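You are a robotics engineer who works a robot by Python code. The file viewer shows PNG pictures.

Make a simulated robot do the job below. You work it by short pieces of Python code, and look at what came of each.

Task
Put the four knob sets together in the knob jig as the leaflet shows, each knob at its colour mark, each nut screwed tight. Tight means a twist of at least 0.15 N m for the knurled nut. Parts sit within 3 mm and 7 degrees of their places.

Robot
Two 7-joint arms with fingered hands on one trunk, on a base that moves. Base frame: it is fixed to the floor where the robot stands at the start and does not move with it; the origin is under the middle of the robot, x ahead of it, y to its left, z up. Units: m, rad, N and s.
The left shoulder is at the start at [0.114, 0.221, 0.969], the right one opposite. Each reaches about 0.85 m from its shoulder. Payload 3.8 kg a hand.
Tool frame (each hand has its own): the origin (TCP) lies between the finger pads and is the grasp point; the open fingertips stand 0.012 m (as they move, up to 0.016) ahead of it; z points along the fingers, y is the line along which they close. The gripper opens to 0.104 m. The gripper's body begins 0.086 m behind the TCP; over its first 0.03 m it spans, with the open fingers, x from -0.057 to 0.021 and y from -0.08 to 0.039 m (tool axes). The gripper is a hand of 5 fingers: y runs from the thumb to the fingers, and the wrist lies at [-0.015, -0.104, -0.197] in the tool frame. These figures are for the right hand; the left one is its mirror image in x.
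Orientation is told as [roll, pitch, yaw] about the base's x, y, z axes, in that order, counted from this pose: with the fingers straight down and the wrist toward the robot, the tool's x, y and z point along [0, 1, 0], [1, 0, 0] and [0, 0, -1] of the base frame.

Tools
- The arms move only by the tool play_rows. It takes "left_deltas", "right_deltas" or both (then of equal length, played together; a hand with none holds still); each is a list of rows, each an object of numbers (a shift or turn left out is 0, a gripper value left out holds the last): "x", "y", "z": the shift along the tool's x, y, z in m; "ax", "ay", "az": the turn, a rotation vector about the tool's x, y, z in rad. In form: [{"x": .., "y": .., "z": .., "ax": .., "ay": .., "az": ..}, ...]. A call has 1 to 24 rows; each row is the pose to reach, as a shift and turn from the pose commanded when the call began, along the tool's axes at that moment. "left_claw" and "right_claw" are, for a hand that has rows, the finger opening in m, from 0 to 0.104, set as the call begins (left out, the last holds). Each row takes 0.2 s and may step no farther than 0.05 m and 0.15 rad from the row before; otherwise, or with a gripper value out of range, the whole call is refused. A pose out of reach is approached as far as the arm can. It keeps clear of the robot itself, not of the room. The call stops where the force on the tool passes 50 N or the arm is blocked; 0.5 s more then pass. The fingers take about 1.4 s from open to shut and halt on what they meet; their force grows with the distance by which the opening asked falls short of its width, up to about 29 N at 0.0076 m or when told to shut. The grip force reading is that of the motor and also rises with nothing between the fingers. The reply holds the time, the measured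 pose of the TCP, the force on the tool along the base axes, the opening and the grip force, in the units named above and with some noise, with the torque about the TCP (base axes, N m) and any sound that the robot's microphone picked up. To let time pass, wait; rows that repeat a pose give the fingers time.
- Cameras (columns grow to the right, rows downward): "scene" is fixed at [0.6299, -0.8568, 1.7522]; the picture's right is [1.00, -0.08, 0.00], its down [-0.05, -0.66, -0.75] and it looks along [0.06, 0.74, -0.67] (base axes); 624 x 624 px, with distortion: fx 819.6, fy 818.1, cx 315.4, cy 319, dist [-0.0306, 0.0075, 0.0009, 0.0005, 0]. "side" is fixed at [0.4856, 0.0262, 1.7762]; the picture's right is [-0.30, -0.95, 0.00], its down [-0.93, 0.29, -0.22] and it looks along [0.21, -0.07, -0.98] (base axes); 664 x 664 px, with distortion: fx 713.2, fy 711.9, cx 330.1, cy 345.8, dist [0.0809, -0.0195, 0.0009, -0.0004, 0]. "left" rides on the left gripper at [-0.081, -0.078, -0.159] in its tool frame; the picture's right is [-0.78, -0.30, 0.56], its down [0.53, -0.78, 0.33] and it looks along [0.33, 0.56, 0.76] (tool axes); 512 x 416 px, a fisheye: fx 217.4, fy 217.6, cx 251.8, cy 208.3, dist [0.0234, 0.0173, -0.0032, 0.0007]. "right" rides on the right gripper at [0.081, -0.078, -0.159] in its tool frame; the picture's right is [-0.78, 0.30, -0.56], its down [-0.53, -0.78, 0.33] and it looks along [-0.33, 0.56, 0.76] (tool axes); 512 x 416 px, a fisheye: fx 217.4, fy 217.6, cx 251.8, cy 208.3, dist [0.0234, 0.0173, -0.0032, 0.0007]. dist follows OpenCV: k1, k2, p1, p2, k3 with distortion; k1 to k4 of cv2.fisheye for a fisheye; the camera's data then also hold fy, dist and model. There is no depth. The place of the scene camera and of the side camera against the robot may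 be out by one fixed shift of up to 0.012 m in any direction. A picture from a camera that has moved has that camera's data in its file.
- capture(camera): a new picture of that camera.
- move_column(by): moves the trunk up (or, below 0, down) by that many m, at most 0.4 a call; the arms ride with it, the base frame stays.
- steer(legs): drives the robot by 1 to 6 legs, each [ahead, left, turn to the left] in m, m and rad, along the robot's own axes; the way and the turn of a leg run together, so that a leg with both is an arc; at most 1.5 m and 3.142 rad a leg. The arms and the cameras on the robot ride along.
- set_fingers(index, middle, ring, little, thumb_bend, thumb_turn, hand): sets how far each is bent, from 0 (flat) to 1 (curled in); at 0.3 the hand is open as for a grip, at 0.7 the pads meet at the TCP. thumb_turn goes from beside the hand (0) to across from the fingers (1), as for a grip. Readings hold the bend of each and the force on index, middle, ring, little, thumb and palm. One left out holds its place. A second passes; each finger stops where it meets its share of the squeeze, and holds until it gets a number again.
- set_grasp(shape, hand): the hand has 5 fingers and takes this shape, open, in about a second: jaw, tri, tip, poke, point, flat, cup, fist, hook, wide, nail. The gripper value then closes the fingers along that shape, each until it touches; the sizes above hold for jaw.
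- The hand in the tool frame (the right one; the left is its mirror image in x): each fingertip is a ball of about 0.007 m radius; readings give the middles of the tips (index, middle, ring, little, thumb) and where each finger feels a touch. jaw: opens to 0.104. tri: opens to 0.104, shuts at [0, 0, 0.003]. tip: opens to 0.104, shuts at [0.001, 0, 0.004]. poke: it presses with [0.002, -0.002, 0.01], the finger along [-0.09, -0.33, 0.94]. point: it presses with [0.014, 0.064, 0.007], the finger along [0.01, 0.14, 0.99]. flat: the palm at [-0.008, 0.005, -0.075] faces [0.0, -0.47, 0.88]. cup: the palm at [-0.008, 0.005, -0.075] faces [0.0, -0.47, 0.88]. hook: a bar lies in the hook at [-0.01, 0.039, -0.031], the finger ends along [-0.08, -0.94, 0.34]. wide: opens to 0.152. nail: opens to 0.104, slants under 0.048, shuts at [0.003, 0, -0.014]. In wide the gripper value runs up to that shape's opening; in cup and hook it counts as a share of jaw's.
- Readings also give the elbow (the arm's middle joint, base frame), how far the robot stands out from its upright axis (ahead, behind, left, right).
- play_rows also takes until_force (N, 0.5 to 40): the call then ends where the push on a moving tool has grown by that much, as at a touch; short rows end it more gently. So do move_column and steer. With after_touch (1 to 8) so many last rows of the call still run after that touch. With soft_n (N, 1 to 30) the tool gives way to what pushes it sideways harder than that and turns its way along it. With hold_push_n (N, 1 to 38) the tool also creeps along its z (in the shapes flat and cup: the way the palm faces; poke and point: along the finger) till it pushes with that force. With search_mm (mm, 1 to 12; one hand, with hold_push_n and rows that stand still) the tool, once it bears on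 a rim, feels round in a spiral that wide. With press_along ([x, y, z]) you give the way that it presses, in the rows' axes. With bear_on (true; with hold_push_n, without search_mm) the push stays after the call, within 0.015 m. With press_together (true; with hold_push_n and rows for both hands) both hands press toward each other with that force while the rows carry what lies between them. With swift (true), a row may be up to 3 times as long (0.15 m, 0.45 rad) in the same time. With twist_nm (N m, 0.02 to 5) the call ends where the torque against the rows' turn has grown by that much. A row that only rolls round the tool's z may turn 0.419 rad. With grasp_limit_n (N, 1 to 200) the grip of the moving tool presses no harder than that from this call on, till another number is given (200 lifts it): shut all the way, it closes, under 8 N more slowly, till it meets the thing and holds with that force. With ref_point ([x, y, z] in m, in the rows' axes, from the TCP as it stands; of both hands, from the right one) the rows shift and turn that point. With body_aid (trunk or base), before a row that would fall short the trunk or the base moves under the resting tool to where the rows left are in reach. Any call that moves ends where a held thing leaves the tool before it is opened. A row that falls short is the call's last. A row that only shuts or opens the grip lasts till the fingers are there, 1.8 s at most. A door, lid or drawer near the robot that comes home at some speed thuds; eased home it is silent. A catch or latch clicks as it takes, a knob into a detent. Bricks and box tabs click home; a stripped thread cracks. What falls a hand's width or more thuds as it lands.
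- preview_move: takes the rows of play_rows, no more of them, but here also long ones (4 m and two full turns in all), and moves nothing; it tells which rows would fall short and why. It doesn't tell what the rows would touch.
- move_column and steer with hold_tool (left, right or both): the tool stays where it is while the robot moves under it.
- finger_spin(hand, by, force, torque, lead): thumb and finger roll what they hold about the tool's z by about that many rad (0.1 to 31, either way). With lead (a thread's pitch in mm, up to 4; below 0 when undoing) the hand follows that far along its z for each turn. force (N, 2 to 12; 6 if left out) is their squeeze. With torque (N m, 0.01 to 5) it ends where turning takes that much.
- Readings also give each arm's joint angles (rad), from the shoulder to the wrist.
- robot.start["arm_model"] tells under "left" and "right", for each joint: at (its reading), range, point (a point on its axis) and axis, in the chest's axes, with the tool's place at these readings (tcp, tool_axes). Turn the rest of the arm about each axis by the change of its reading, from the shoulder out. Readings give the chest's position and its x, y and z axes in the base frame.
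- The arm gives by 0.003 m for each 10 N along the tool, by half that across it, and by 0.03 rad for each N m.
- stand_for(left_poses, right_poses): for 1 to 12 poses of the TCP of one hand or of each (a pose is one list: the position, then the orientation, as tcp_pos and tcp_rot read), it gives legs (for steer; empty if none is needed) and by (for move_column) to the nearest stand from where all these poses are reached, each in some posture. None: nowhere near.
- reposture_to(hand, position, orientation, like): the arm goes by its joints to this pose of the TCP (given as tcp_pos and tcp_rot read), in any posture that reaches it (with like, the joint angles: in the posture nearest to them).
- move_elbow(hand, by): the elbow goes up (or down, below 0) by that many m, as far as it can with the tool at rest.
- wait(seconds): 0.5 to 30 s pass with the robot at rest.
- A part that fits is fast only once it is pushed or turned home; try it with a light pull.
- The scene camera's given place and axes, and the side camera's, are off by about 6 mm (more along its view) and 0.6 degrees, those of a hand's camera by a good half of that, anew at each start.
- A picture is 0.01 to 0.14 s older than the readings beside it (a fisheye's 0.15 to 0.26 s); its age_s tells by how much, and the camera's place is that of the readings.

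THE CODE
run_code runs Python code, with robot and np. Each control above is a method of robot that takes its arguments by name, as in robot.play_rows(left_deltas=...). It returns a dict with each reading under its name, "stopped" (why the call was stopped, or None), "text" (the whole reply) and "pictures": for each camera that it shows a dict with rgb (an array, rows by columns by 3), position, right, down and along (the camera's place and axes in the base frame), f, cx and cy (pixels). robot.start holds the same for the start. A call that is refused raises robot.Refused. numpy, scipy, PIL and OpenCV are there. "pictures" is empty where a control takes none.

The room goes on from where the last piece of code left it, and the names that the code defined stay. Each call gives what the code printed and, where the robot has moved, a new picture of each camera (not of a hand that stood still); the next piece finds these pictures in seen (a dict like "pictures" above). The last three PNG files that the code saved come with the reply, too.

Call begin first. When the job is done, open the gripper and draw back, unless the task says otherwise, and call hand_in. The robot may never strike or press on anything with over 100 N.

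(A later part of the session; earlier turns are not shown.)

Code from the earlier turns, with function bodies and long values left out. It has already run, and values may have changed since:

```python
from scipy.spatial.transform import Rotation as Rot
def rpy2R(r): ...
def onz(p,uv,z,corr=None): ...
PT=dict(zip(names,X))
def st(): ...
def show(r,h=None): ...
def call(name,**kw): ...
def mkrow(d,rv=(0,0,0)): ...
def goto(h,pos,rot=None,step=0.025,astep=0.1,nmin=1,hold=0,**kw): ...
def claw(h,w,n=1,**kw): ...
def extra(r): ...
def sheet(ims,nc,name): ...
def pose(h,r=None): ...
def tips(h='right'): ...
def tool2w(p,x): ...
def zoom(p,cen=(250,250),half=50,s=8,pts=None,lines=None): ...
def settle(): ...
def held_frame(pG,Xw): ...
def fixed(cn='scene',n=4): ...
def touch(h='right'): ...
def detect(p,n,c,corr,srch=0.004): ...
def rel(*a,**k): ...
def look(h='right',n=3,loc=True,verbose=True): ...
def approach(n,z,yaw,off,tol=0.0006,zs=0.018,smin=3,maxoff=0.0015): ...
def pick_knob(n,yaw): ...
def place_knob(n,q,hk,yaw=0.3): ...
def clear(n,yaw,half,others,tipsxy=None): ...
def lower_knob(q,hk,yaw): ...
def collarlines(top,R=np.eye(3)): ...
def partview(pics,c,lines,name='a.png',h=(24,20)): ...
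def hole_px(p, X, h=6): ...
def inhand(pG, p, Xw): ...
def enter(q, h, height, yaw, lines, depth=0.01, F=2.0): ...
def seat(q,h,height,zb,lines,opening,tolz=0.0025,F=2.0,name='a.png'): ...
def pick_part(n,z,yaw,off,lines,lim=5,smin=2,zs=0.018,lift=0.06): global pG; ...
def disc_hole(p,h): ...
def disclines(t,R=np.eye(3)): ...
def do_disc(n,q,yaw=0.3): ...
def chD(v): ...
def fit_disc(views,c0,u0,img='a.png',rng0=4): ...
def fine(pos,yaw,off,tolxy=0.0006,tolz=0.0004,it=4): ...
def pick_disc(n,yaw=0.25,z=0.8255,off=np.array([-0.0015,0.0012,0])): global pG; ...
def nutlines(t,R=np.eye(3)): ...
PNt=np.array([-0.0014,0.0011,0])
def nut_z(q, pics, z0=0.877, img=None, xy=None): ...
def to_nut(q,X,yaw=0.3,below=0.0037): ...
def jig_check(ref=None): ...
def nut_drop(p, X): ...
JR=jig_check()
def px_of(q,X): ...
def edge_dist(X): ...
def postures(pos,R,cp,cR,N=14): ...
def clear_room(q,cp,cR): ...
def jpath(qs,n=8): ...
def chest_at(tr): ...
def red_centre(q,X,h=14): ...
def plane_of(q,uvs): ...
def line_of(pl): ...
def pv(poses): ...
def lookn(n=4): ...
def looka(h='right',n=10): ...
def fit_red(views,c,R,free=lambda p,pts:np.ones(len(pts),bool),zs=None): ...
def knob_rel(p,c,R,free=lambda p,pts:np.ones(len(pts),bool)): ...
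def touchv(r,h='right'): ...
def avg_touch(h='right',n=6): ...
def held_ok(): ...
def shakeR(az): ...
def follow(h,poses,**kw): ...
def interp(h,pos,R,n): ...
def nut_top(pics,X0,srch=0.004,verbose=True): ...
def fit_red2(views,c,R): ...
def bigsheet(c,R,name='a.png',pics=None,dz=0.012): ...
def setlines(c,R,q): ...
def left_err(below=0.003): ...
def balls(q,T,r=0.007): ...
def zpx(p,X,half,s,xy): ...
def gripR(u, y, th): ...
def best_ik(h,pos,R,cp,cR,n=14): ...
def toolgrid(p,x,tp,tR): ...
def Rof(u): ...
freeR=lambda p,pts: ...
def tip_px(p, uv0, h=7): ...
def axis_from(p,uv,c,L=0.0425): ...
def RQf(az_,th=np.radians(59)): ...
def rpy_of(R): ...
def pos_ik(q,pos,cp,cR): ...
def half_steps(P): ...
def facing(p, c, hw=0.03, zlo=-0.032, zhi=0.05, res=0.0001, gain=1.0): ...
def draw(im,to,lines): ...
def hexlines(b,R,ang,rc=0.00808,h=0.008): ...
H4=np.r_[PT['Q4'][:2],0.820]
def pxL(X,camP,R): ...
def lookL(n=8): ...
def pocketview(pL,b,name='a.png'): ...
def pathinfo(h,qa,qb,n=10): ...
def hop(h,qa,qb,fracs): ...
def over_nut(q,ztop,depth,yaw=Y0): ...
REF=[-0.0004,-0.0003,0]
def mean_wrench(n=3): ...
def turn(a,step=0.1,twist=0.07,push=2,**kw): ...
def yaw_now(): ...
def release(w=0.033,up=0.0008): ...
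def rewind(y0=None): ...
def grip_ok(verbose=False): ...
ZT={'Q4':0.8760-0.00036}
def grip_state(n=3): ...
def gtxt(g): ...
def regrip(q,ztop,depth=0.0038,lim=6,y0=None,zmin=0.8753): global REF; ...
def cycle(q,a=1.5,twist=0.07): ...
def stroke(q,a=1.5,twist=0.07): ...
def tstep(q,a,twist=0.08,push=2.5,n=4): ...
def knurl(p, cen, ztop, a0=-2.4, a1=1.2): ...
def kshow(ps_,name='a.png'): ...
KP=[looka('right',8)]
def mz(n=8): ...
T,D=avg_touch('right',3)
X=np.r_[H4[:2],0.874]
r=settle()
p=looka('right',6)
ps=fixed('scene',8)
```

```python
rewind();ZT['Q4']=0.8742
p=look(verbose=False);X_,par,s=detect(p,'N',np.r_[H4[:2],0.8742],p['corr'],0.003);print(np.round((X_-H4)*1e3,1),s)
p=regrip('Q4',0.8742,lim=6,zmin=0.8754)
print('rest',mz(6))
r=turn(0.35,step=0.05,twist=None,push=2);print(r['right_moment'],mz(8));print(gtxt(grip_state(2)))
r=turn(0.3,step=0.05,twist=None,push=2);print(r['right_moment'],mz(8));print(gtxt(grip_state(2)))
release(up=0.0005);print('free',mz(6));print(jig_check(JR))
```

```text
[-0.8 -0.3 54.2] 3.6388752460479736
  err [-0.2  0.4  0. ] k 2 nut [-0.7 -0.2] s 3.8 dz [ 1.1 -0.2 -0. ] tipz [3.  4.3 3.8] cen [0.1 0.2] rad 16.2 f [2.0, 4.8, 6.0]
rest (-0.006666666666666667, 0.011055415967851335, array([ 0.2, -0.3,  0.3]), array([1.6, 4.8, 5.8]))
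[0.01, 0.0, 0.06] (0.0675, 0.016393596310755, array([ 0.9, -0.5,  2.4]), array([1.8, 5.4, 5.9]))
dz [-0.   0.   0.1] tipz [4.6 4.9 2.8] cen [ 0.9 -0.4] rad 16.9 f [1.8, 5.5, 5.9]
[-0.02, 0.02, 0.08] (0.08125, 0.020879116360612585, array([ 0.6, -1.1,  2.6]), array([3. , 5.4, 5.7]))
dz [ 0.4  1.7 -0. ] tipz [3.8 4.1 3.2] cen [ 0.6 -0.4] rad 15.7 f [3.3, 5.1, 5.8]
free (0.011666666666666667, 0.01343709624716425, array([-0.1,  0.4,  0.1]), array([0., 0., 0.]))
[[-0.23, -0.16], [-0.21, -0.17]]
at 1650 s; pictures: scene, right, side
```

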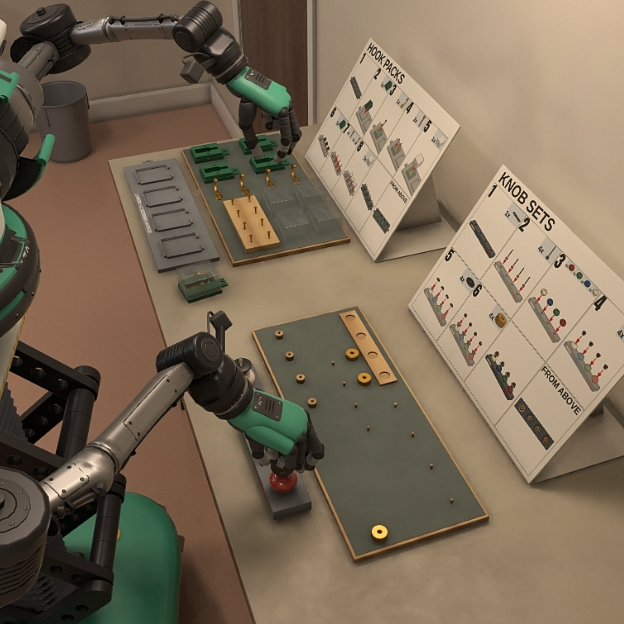

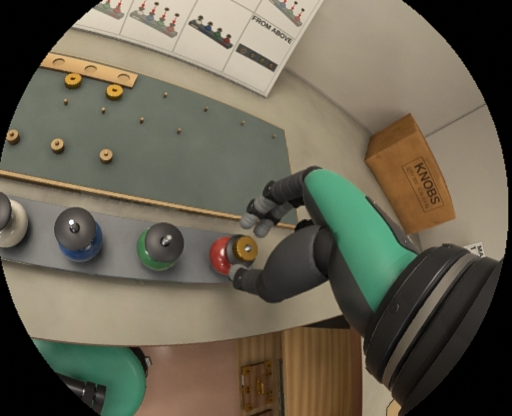

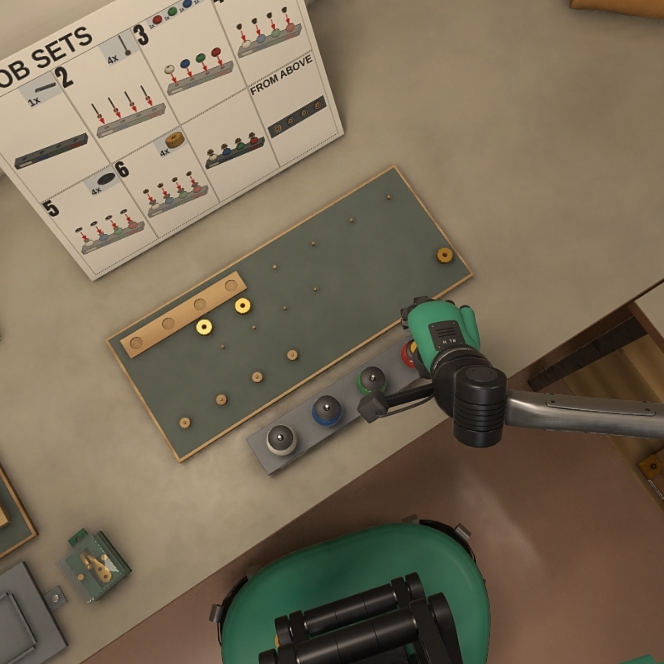

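```python
TILT=0.044
def Rt(yaw,tilt=TILT): return rpy2R([0,0,yaw])@Rot.from_rotvec([-tilt,0,0]).as_matrix()
print('thumb lower by',(Rt(0.5)@np.array([0,-0.016,0]))[2])
def vturn(a,step=0.04,twist=None,push=None,hold=0,**kw):
    ax=pose('right')[1].T@np.array([0,0,-1.]);n=max(1,int(np.ceil(abs(a)/step-1e-6)));rows=[mkrow([0,0,0],ax*a*(i+1)/n) for i in range(n)];rows+=[rows[-1]]*hold
    if twist: kw['twist_nm']=twist
    if push: kw['hold_push_n']=push
    return call('play_rows',right_deltas=rows,ref_point=[REF[0],REF[1],0.0035],**kw)
def place_open(q,z,dx=0.0,ztop=0.8742):
    tgt=np.r_[PT[q][:2],z];off=PNt+[dx,0,0.0035];tgt=tgt-[0,0,0.0035]
    for k in range(7):
        p=look(verbose=False);e=tgt-tool2w(p,off)
        if np.linalg.norm(e[:2])<0.0006 and abs(e[2])<0.00035: break
        assert np.linalg.norm(e)<0.005
        if k<6: rel('right',e*0.8,n=1,hold=1);settle()
    X_,par,s=detect(p,'N',np.r_[PT[q][:2],ztop],p['corr'],0.003);d=(X_[:2]-PT[q][:2])*1e3
    print('  err',np.round(e*1e3,1),'k',k,'nut',np.round(d,1),'s %.1f'%s)
    assert np.linalg.norm(e[:2])<0.0012 and abs(e[2])<0.0008 and np.linalg.norm(d)<2.2
    return p
def light_grip():
    claw('right',0.0,n=3,grasp_limit_n=3.5);claw('right',0.0,n=2,grasp_limit_n=7)
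    T=[];P=[];f=[]
    for i in range(4):
        s=settle();T.append(touchv(s));P.append(tips());f.append(s['right_finger forces'])
    T=np.mean(T,0)[[0,1,4]];P=np.mean(P,0)[[0,1,4]];f=np.mean(f,0)[[0,1,4]];D=T-P
    A=2*(P[1:,:2]-P[0,:2]);cen=np.linalg.solve(A,(P[1:,:2]**2).sum(1)-(P[0,:2]**2).sum())
    print('  grip dz',np.round(D[:,2]*1e3,1),'tips',np.round(P*1e3,1).tolist(),'cen',np.round(cen*1e3,1),'f',np.round(f,1))
    return D,P,cen,f
r=goto('right',pose('right')[0]+[0,0,0.0005],Rt(yaw_now()),step=0.01)
r=vturn(yaw_now()-0.5,step=0.12);settle();print(yaw_now())
p=place_open('Q4',0.8751)
D,P,cen,f=light_grip()
```

```text
thumb lower by -0.0007037728646544829
0.4955113099468746
  err [-0.4 -0.3 -0.2] k 3 nut [-1.2  0.1] s 3.3
  grip dz [0.3 0.2 0.4] tips [[9.2, 14.2, 3.8], [-8.9, 14.1, 3.5], [0.2, -15.2, 2.4]] cen [0.2 0.9] f [3.3 3.  6.5]
at 1661 s; pictures: scene, right, side
```

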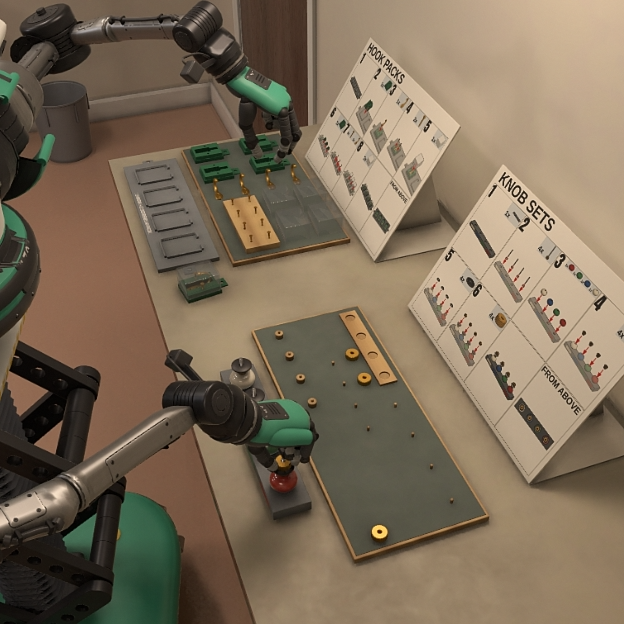

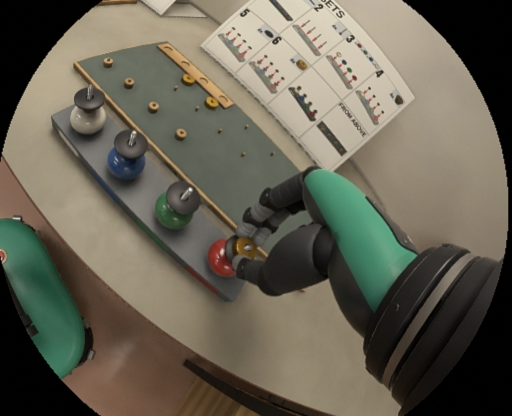

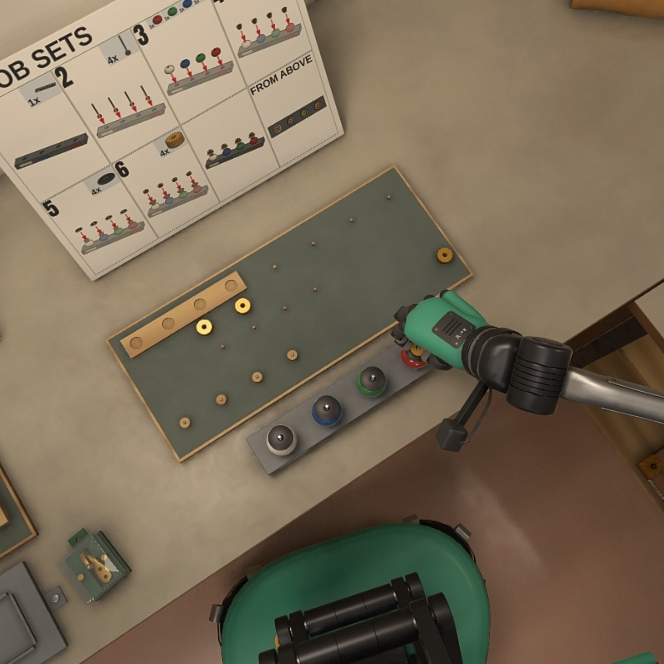

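```python
def snapgrip(s):
    P=np.array(s['right_fingertips'])[[0,1,4]];A=2*(P[1:,:2]-P[0,:2]);cen=np.linalg.solve(A,(P[1:,:2]**2).sum(1)-(P[0,:2]**2).sum());t=touchv(s);f=s['right_finger forces']
    dz=(t[[0,1,4]]-P)[:,2] if t is not None else np.full(3,np.nan)
    return cen,P,dz,[f[0],f[1],f[4]]
def logg(tag,s):
    cen,P,dz,f=snapgrip(s);print('  %s t %.1f Mz %.2f F %s f %s cen %s thx %.1f rad %.1f dz %s'%(tag,s['time_s'],s['right_moment'][2],s['right_force'],f,np.round(cen*1e3,1),P[2,0]*1e3,np.linalg.norm(P[0,:2]-cen)*1e3,np.round(dz*1e3,1)),s['stopped'] or '',[l for l in extra(s) if 'joints allow' not in l and not l.startswith('stopped in row')] or '');return cen,P,dz,f
def burst(F,twist,a=0.55,step=0.05,nread=2,push=2.5):
    global REF;REF=[-0.0003,0.0,0.0]
    s=claw('right',0.0,n=2,grasp_limit_n=F);cen,P,dz,f=logg('squeeze',s);M=[]
    if abs(cen[0]-P[2,0])<0.0022 and abs(f[0]-f[1])<0.33*F and np.nanmax(np.abs(dz))<0.003:
        y=yaw_now();s=vturn(a,step=step,twist=twist,push=push);logg('turn %.2f'%(y-yaw_now()),s);M.append(s['right_moment'][2])
        for i in range(nread):
            s=settle();cen,P,dz,f=logg('hold',s);M.append(s['right_moment'][2])
            if abs(cen[0]-P[2,0])>0.0028: break
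    else: print('  unbalanced, no twist')
    s=claw('right',0.0,n=1,grasp_limit_n=5);logg('ease',s)
    release(up=0.0005);print('  torque',M,'mean %.3f'%(np.mean(M) if M else 0));return M
M=burst(15,0.17);print(jig_check(JR))
p=look(verbose=False);X=np.r_[H4[:2],0.874];partview([p,fixed('scene')],X,nutlines(X),h=(30,24))
```

```text
squeeze t 1661.4 Mz 0.05 F [-0.3, -0.2, 0.8] f [7.1, 6.9, 14.2] cen [-1.1  1.7] thx 0.4 rad 15.2 dz [-0.1 -0.1  0.7]  
  turn 0.55 t 1665.3 Mz 0.13 F [-1.1, 0.1, 3.6] f [9.8, 7.4, 16.1] cen [-1.5  0.6] thx -1.2 rad 15.6 dz [-0.4  0.8 -0.9]  
  hold t 1665.8 Mz 0.13 F [-1.5, -1.6, 2.3] f [10.0, 7.7, 17.3] cen [-1.3  0.4] thx 0.6 rad 15.6 dz [-0.8 -1.1  0.5]  
  hold t 1666.3 Mz 0.13 F [-1.3, -0.7, 4.0] f [9.9, 7.6, 17.1] cen [-1.3  0.4] thx 0.6 rad 15.6 dz [-1.3 -0.8  1.2]  
  ease t 1666.9 Mz 0.10 F [-0.5, 0.2, 3.7] f [6.7, 3.8, 9.7] cen [-0.8  0.6] thx 0.6 rad 15.8 dz [ 0.1  0.1 -0.1]  
  torque [0.13, 0.13, 0.13] mean 0.130
[[-0.22, -0.15], [-0.18, -0.07]]
at 1670 s; pictures: scene, right, side, a.png
```

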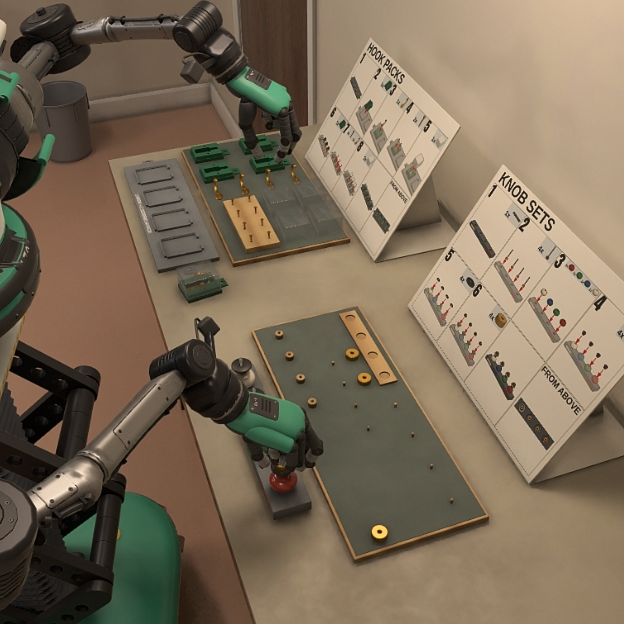

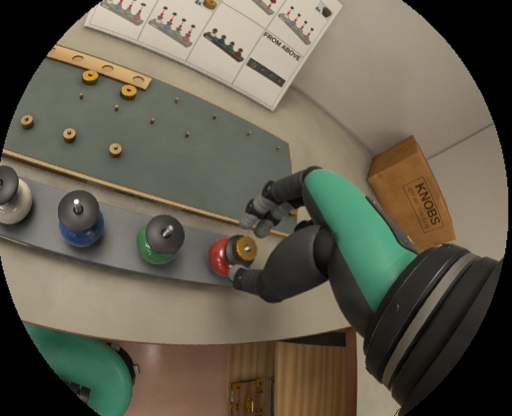

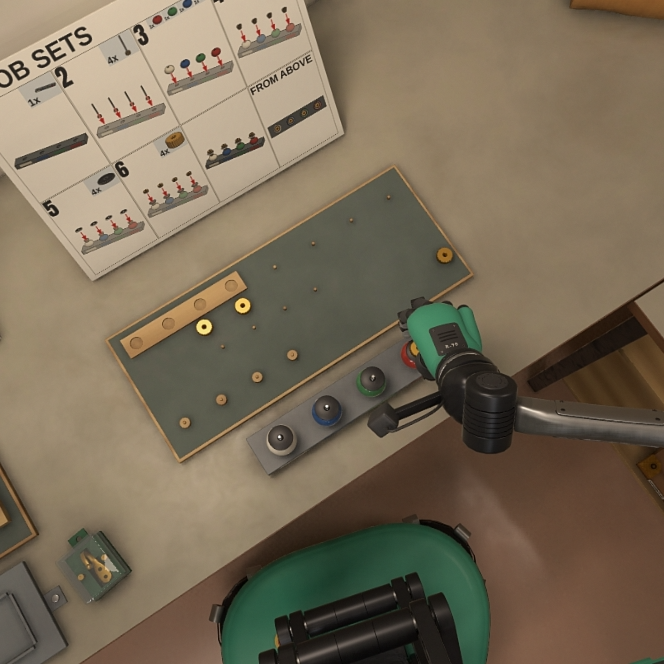

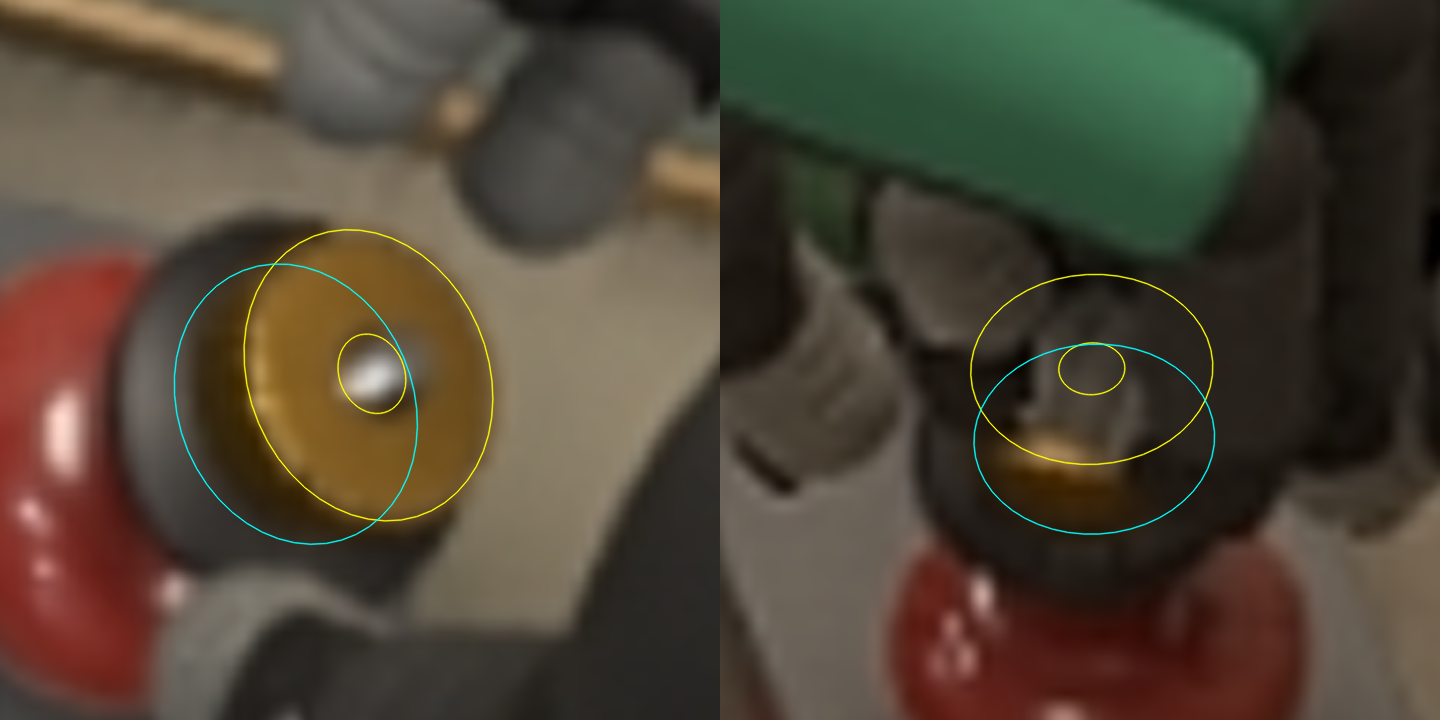

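```python
def balanced_grip(q,z=0.8751,y0=0.55,tries=4,ztop=0.874):
    vturn(yaw_now()-y0,step=0.12);settle();dx=0.0
    for k in range(tries):
        p=place_open(q,z,dx,ztop);D,P,cen,f=light_grip()
        if abs(cen[0]-P[2,0])<0.0012 and abs(f[0]-f[1])<1.8 and np.abs(D[:,2]).max()<0.0012 and abs(cen[1])<0.002: return True
        release(up=0)
    return False
assert balanced_grip('Q4')
M=burst(15,0.19,a=1.1,step=0.09);print(jig_check(JR))
p=look(verbose=False);partview([p,fixed('scene')],X,nutlines(X),h=(30,24))
```

```text
err [ 0.2 -0.6 -1. ] k 6 nut [-1.2 -0.4] s 3.1
Traceback (most recent call last):
  File "code219", line 8, in <module>
    assert balanced_grip('Q4')
           ~~~~~~~~~~~~~^^^^^^
  File "code219", line 4, in balanced_grip
    p=place_open(q,z,dx,ztop);D,P,cen,f=light_grip()
  File "code217", line 18, in place_open
    assert np.linalg.norm(e[:2])<0.0012 and abs(e[2])<0.0008 and np.linalg.norm(d)<2.2
           ^^^^^^^^^^^^^^^^^^^^^^^^^^^^^^^^^^^^^^^^^^^^^^^^^^^^^^^^^^^^^^^^^^^^^^^^^^^
AssertionError
at 1678 s; pictures: scene, right, side
```

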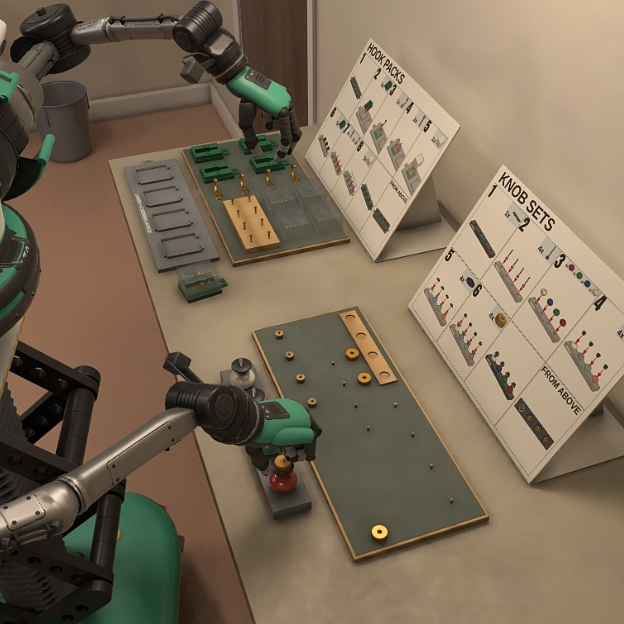

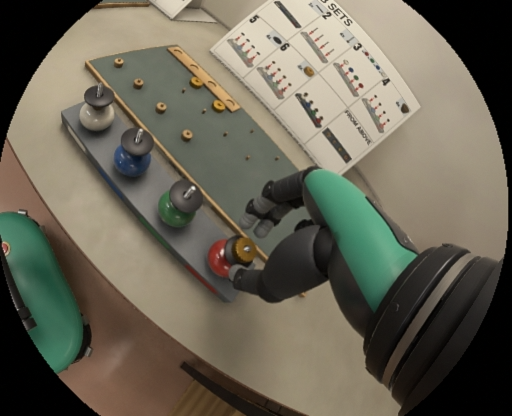

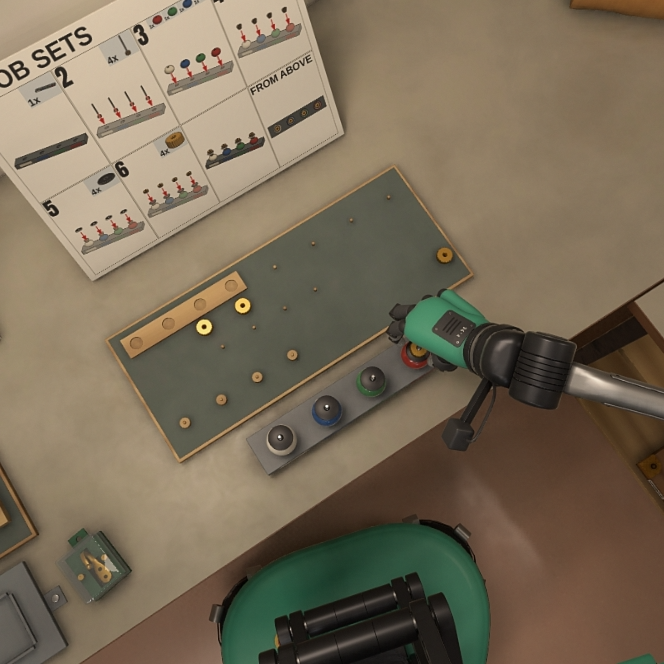

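```python
def place_open(q,z,dx=0.0,ztop=0.8742,tolxy=0.0007,tolz=0.0004):
    tgt=np.r_[PT[q][:2],z-0.0035];off=PNt+[dx,0,0.0035]
    for k in range(14):
        p=look(n=2,verbose=False);e=tgt-tool2w(p,off)
        if np.linalg.norm(e[:2])<tolxy and abs(e[2])<tolz: break
        assert np.linalg.norm(e)<0.005
        if k<13: rel('right',e*(0.8 if np.linalg.norm(e)>0.002 else 0.55),n=1,hold=1)
    X_,par,s=detect(p,'N',np.r_[PT[q][:2],ztop],p['corr'],0.003);d=(X_[:2]-PT[q][:2])*1e3
    print('  err',np.round(e*1e3,1),'k',k,'nut',np.round(d,1),'s %.1f'%s)
    assert np.linalg.norm(e[:2])<0.0012 and abs(e[2])<0.0008 and np.linalg.norm(d)<2.2
    return p
assert balanced_grip('Q4')
M=burst(15,0.19,a=1.1,step=0.09);print(jig_check(JR))
p=look(verbose=False);partview([p,fixed('scene')],X,nutlines(X),h=(30,24))
```

```text
err [-0.2 -0.3 -0.1] k 2 nut [-1.2 -0.5] s 3.4
  grip dz [-0.4 -0.5  1.8] tips [[8.5, 12.8, 4.5], [-8.2, 13.8, 4.2], [0.6, -15.8, 2.2]] cen [-0.7 -0.1] f [2.7 4.3 6.7]
  err [-0.2 -0.3  0.1] k 0 nut [-1.3 -0.4] s 3.3
  grip dz [-1.2  0.5 -0.1] tips [[8.6, 11.9, 5.4], [-8.3, 14.9, 3.7], [0.8, -18.0, 3.0]] cen [-2.4 -1.2] f [3.1 1.8 4.4]
  err [-0.5 -0.5  0. ] k 0 nut [-1.2 -0.4] s 3.4
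  grip dz [1.  0.1 0.5] tips [[9.1, 13.9, 3.0], [-9.2, 13.9, 3.7], [-0.2, -16.5, 2.7]] cen [-0.   0.1] f [1.8 3.  5.6]
  squeeze t 1699.3 Mz 0.02 F [-0.7, -0.6, 0.8] f [5.6, 7.3, 12.4] cen [-0.   0.2] thx -0.6 rad 15.5 dz [ 1.   1.8 -0.2]  
  turn 1.10 t 1702.3 Mz 0.02 F [-0.5, -0.1, 3.4] f [1.1, 1.9, 3.5] cen [0.1 0.5] thx -0.2 rad 14.5 dz [4.2 5.7 4.6]  
  hold t 1702.8 Mz 0.07 F [-0.5, -0.5, 3.4] f [1.2, 1.9, 3.4] cen [0.1 0.5] thx -0.2 rad 14.5 dz [4.1 5.6 4.3]  
  hold t 1703.3 Mz 0.06 F [-1.3, -0.5, 2.1] f [1.2, 1.6, 3.1] cen [0.1 0.5] thx -0.2 rad 14.5 dz [4.6 6.4 3.7]  
  ease t 1703.9 Mz 0.00 F [-1.9, -0.6, 2.7] f [1.2, 1.7, 3.5] cen [0.4 0.4] thx -0.2 rad 14.4 dz [4.2 5.8 4.6]  
  torque [0.02, 0.07, 0.06] mean 0.050
[[-0.26, -0.12], [-0.2, -0.01]]
at 1707 s; pictures: scene, right, side, a.png
```

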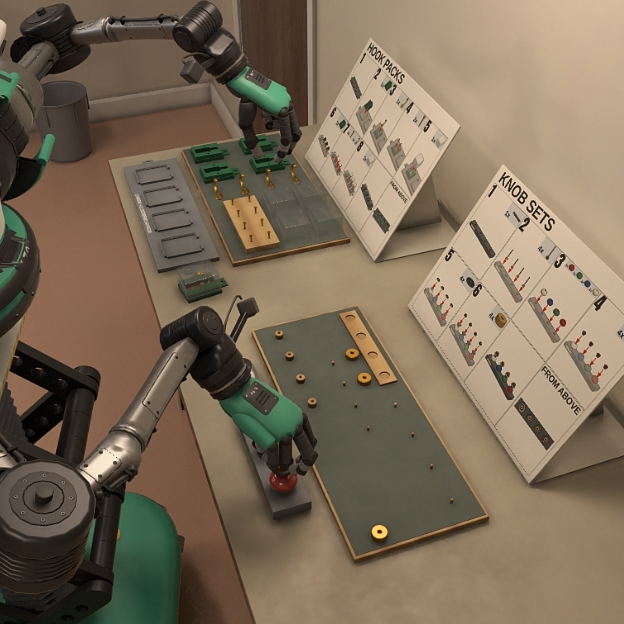

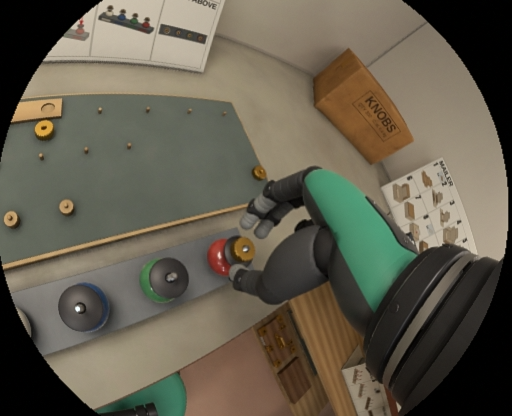

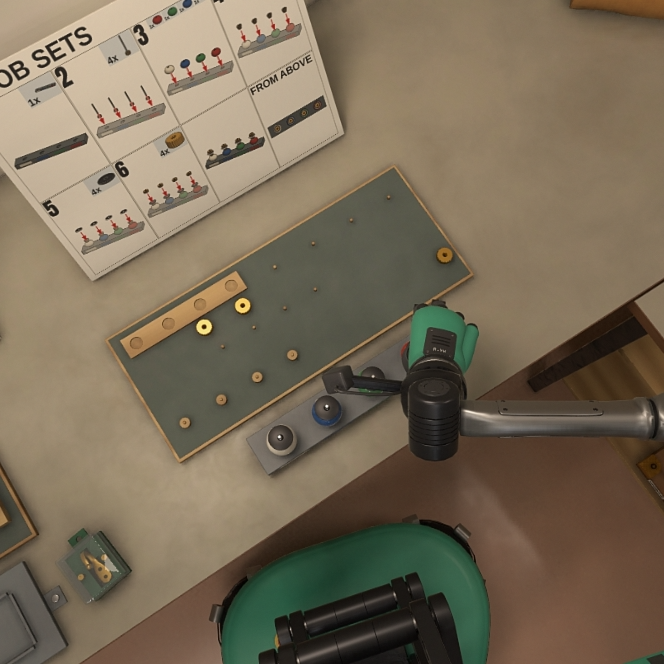

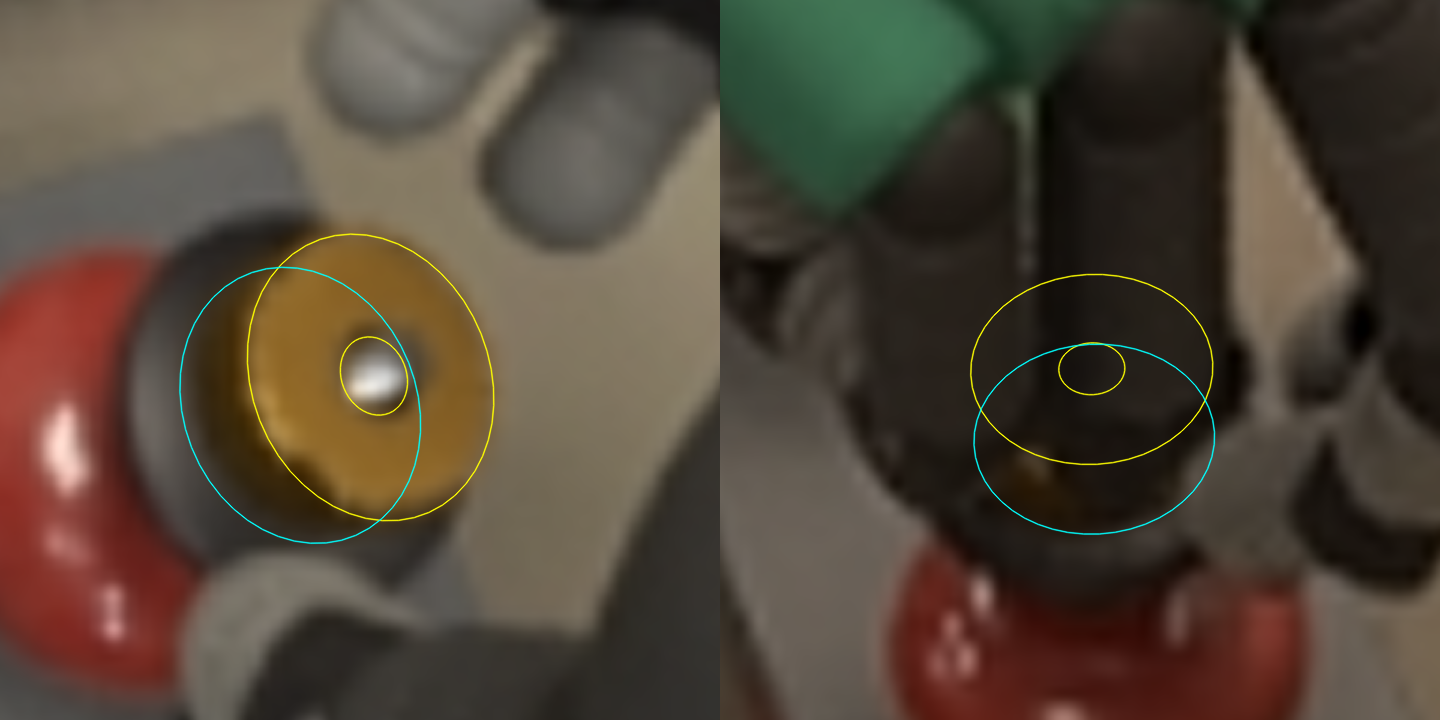

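```python
print(st()['right_tcp_pos'],np.round(tool2w(p,PNt+[0,0,0.0035]),4),np.round(tips()*1e3,1).tolist())
print(pose('right')[0])
```

```text
[0.6362, -0.1369, 0.8801] [ 0.6369 -0.139   0.8747] [[9.8, 23.3, 3.3], [-9.0, 23.1, 2.3], [-25.2, -6.7, -56.7], [-36.7, -7.8, -62.4], [0.3, -24.9, 2.5]]
[ 0.6357 -0.1377  0.8783]
at 1707 s; pictures: none, as the robot has not moved
```

```python
vturn(yaw_now()-0.5,step=0.12);settle()
PROF=[]
for z in (0.8785,0.8770,0.8757,0.8746,0.8736):
    p=place_open('Q4',z,0,0.874,tolxy=0.0009,tolz=0.0005)
    claw('right',0.0,n=4,grasp_limit_n=3.5)
    T=[];P=[];f=[];F=[]
    for i in range(5):
        s=settle();T.append(touchv(s));P.append(tips());f.append(s['right_finger forces']);F.append(s['right_force'])
    T=np.nanmean(T,0)[[0,1,4]];P=np.mean(P,0)[[0,1,4]];f=np.mean(f,0)[[0,1,4]]
    p=look(n=2,verbose=False);Pw=tool2w(p,P);Tw=tool2w(p,T)
    A=2*(P[1:,:2]-P[0,:2]);cen=np.linalg.solve(A,(P[1:,:2]**2).sum(1)-(P[0,:2]**2).sum())
    print('z %.4f'%z,'ball z',np.round(Pw[:,2],4),'touch z',np.round(Tw[:,2],4),'D',np.round((T-P)*1e3,1).tolist(),'rad %.1f'%(np.linalg.norm(P[0,:2]-cen)*1e3),'f',np.round(f,1),'F',np.round(np.mean(F,0),1))
    PROF.append((z,Pw,Tw,P,T,f))
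    claw('right',0.033,n=2)
```

```text
err [-0.1  0.4 -0.1] k 2 nut [-1.1 -0.4] s 3.2
code222:9: RuntimeWarning: Mean of empty slice
  T=np.nanmean(T,0)[[0,1,4]];P=np.mean(P,0)[[0,1,4]];f=np.mean(f,0)[[0,1,4]]
z 0.8785 ball z [0.8749 0.8759 0.8764] touch z [0.8712 0.8714 0.8715] D [[-1.7, -4.3, 3.5], [1.8, -2.8, 4.4], [0.2, 4.8, 5.1]] rad 15.3 f [1.  1.5 1.8] F [-0.2  0.1  1.3]
  err [0.2 0.1 0.2] k 4 nut [-1.2 -0.5] s 3.2
z 0.8770 ball z [0.8749 0.8748 0.8746] touch z [0.8717 0.8716 0.8721] D [[-2.7, -3.3, 3.1], [1.7, -4.6, 3.0], [0.4, 5.2, 2.7]] rad 15.7 f [1.4 2.3 2.9] F [0.7 0.4 2.3]
  err [-0.1 -0.6 -0.3] k 2 nut [-1.4  0. ] s 3.3
z 0.8757 ball z [0.8728 0.8717 0.8725] touch z [0.8715 0.8714 0.8718] D [[-3.4, -4.4, 1.1], [1.8, -5.3, 0.1], [-1.1, 5.6, 1.0]] rad 16.4 f [1.2 3.3 4. ] F [0.  0.1 0.1]
  err [-0.2  0.5 -0.2] k 2 nut [-1.5 -0.1] s 3.4
z 0.8746 ball z [0.8705 0.8697 0.8703] touch z [0.8701 0.8683 0.8694] D [[-3.7, -5.9, 0.2], [2.5, -4.6, 1.2], [0.8, 5.4, 1.1]] rad 16.8 f [2.  3.5 4.4] F [ 0.1 -0.5  0.2]
  err [ 0.5  0.3 -0.1] k 0 nut [-1.5 -0.1] s 3.5
z 0.8736 ball z [0.87   0.8706 0.8702] touch z [0.8703 0.8702 0.8704] D [[-2.7, -4.8, -0.5], [1.8, -4.9, 0.2], [-0.5, 6.2, 0.1]] rad 16.6 f [1.5 1.3 2.5] F [-0.1 -0.2  0.6]
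at 1745 s; pictures: scene, right, side
```

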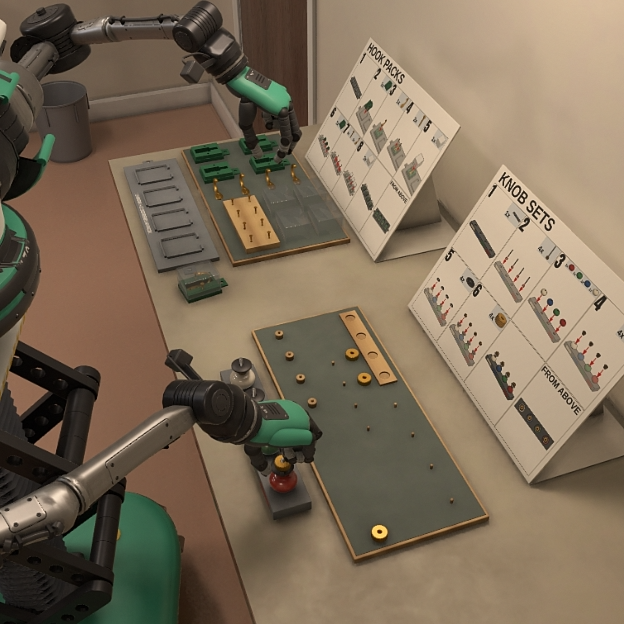

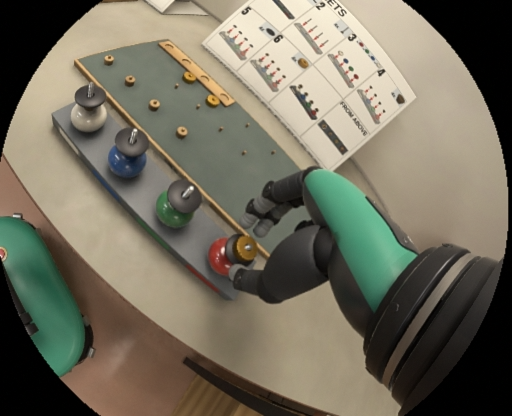

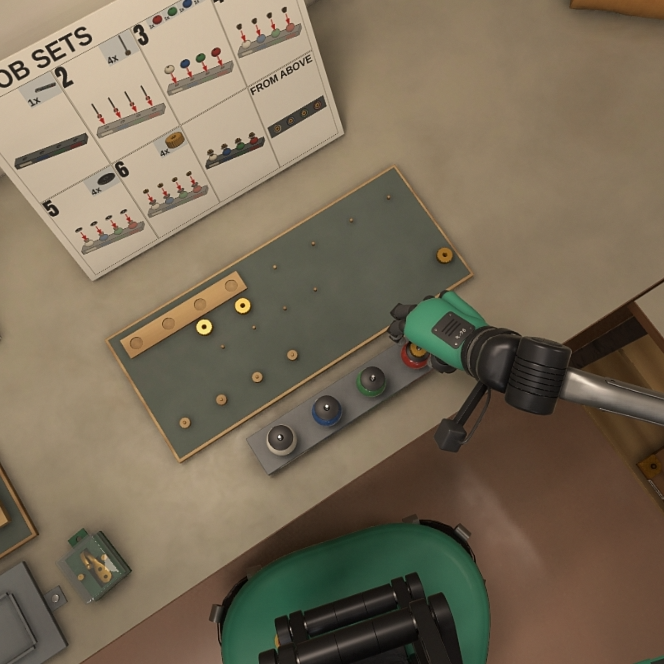

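```python
def logg(tag,s):
    cen,P,dz,f=snapgrip(s);print('  %s t %.1f z %.4f Mz %.2f F %s f %s cen %s thx %.1f rad %.1f dz %s tz %s'%(tag,s['time_s'],s['right_tcp_pos'][2],s['right_moment'][2],s['right_force'],f,np.round(cen*1e3,1),P[2,0]*1e3,np.linalg.norm(P[0,:2]-cen)*1e3,np.round(dz*1e3,1),np.round(P[:,2]*1e3,1)),s['stopped'] or '',[l for l in extra(s) if 'joints allow' not in l and not l.startswith('stopped in row')] or '');return cen,P,dz,f
def balanced_grip(q,z=0.8736,y0=0.55,tries=4,ztop=0.8733):
    if abs(yaw_now()-y0)>0.06: vturn(yaw_now()-y0,step=0.12);settle()
    for k in range(tries):
        p=place_open(q,z,0,ztop);D,P,cen,f=light_grip()
        if abs(cen[0]-P[2,0])<0.0015 and abs(f[0]-f[1])<2.2 and np.abs(D[:,2]).max()<0.0016 and abs(cen[1])<0.002: return True
        release(up=0)
    return False
assert balanced_grip('Q4')
M=burst(15,0.19,a=0.9,step=0.08);print(jig_check(JR))
p=look(verbose=False);partview([p,fixed('scene')],X,nutlines(X),h=(30,24))
```

```text
err [ 0.5  0.4 -0.1] k 0 nut [-0.9 -0.4] s 3.6
  grip dz [-0.9  1.4 -0.2] tips [[8.6, 10.2, 4.6], [-9.2, 13.1, 3.7], [0.0, -17.0, 3.2]] cen [-2.4 -1.3] f [3.4 5.  6.8]
  err [ 0.5  0.4 -0.1] k 0 nut [-1.  -0.3] s 3.3
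  grip dz [-0.9  0.9  0.4] tips [[9.9, 15.4, 4.8], [-8.5, 14.6, 3.6], [-0.3, -15.4, 3.4]] cen [1.3 1.2] f [3.  4.3 7.2]
  err [ 0.5  0.4 -0.1] k 0 nut [-0.9 -0.3] s 3.4
  grip dz [ 0.2 -0.1 -0.1] tips [[8.2, 11.7, 3.8], [-8.9, 14.9, 4.3], [0.3, -17.1, 3.0]] cen [-3.  -0.7] f [3.1 2.  4.5]
  err [ 0.5  0.4 -0.1] k 0 nut [-1.1 -0.3] s 3.3
  grip dz [ 0.1 -0.1 -2. ] tips [[9.6, 13.3, 4.2], [-9.2, 14.3, 4.0], [-0.4, -17.0, 4.4]] cen [-0.5 -0.2] f [3.  3.5 6.8]
Traceback (most recent call last):
  File "code223", line 10, in <module>
    assert balanced_grip('Q4')
           ~~~~~~~~~~~~~^^^^^^
AssertionError
at 1773 s; pictures: scene, side
```

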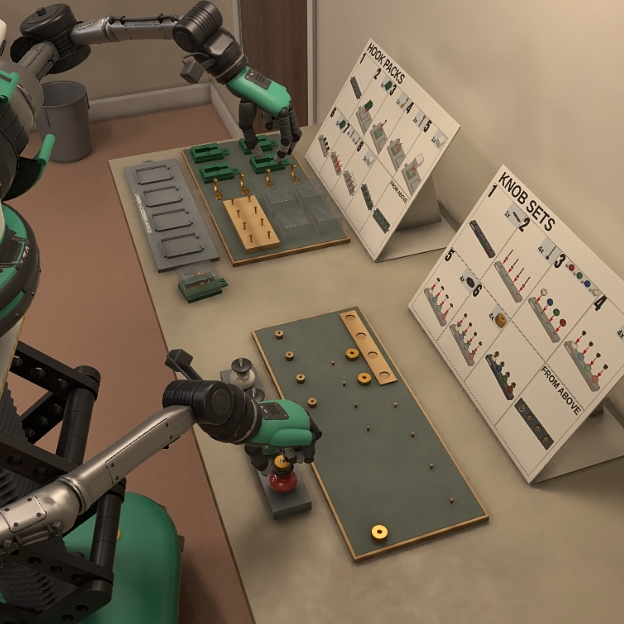

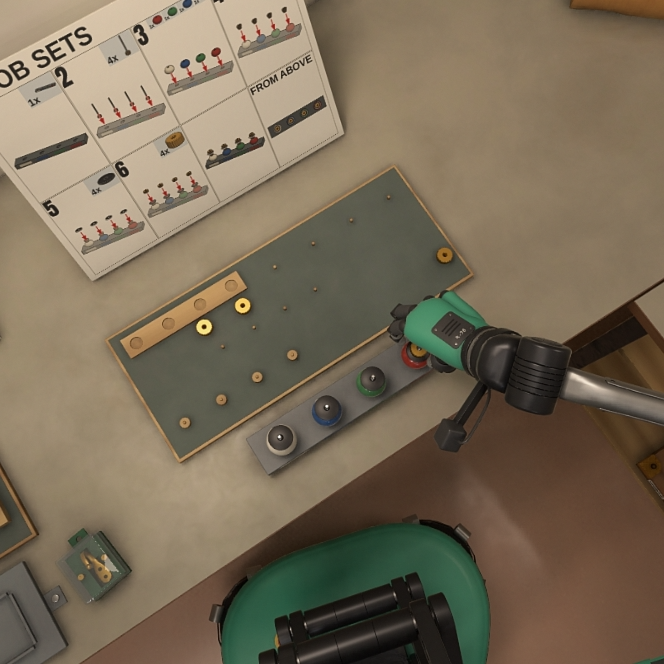

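```python
def nut_shift(p0,p1,X):
    a=hole_px(p0,X);b=hole_px(p1,X)
    A=held_frame(p0,onz(p0,a,X[2],p0['corr']));B=held_frame(p1,onz(p1,b,X[2],p1['corr']));return B-A
Xn=np.r_[H4[:2],0.8735];ims=[]
for k in range(3):
    p0=place_open('Q4',0.8736,0,0.8733);D,P,cen,f=light_grip();p1=look(n=2,verbose=False)
    print('   shift',np.round(nut_shift(p0,p1,Xn)*1e3,2))
    ims+= [zoom(p0,px_of(p0,Xn),25,10),zoom(p1,px_of(p0,Xn),25,10)]
    release(up=0)
sheet([ims[0],ims[1],ims[3],ims[5]],4,'a.png')
```

```text
  err [ 0.5  0.4 -0.1] k 0 nut [-1.4 -0.7] s 3.0
  grip dz [-1.   0.4  0.8] tips [[8.5, 12.6, 4.7], [-9.7, 14.2, 4.6], [-0.1, -16.1, 3.4]] cen [-1.8  0. ] f [3.2 4.6 7.2]
   shift [0.95 1.9  0.26]
  err [ 0.5  0.4 -0.1] k 0 nut [-1.4 -0.7] s 3.2
  grip dz [-0.2 -1.1 -0.1] tips [[8.6, 11.0, 4.4], [-8.9, 13.3, 4.1], [-0.2, -16.7, 3.2]] cen [-1.8 -0.9] f [3.7 2.8 5.9]
   shift [-0.11  1.08  0.22]
  err [ 0.5  0.4 -0.1] k 0 nut [-1.  -0.3] s 3.4
  grip dz [0.1 0.4 0.8] tips [[8.9, 12.7, 4.9], [-9.7, 14.3, 4.3], [1.2, -15.6, 3.0]] cen [-1.5  0.3] f [4.2 4.4 7.1]
   shift [-0.6   0.74  0.57]
at 1794 s; pictures: scene, right, side, a.png
```

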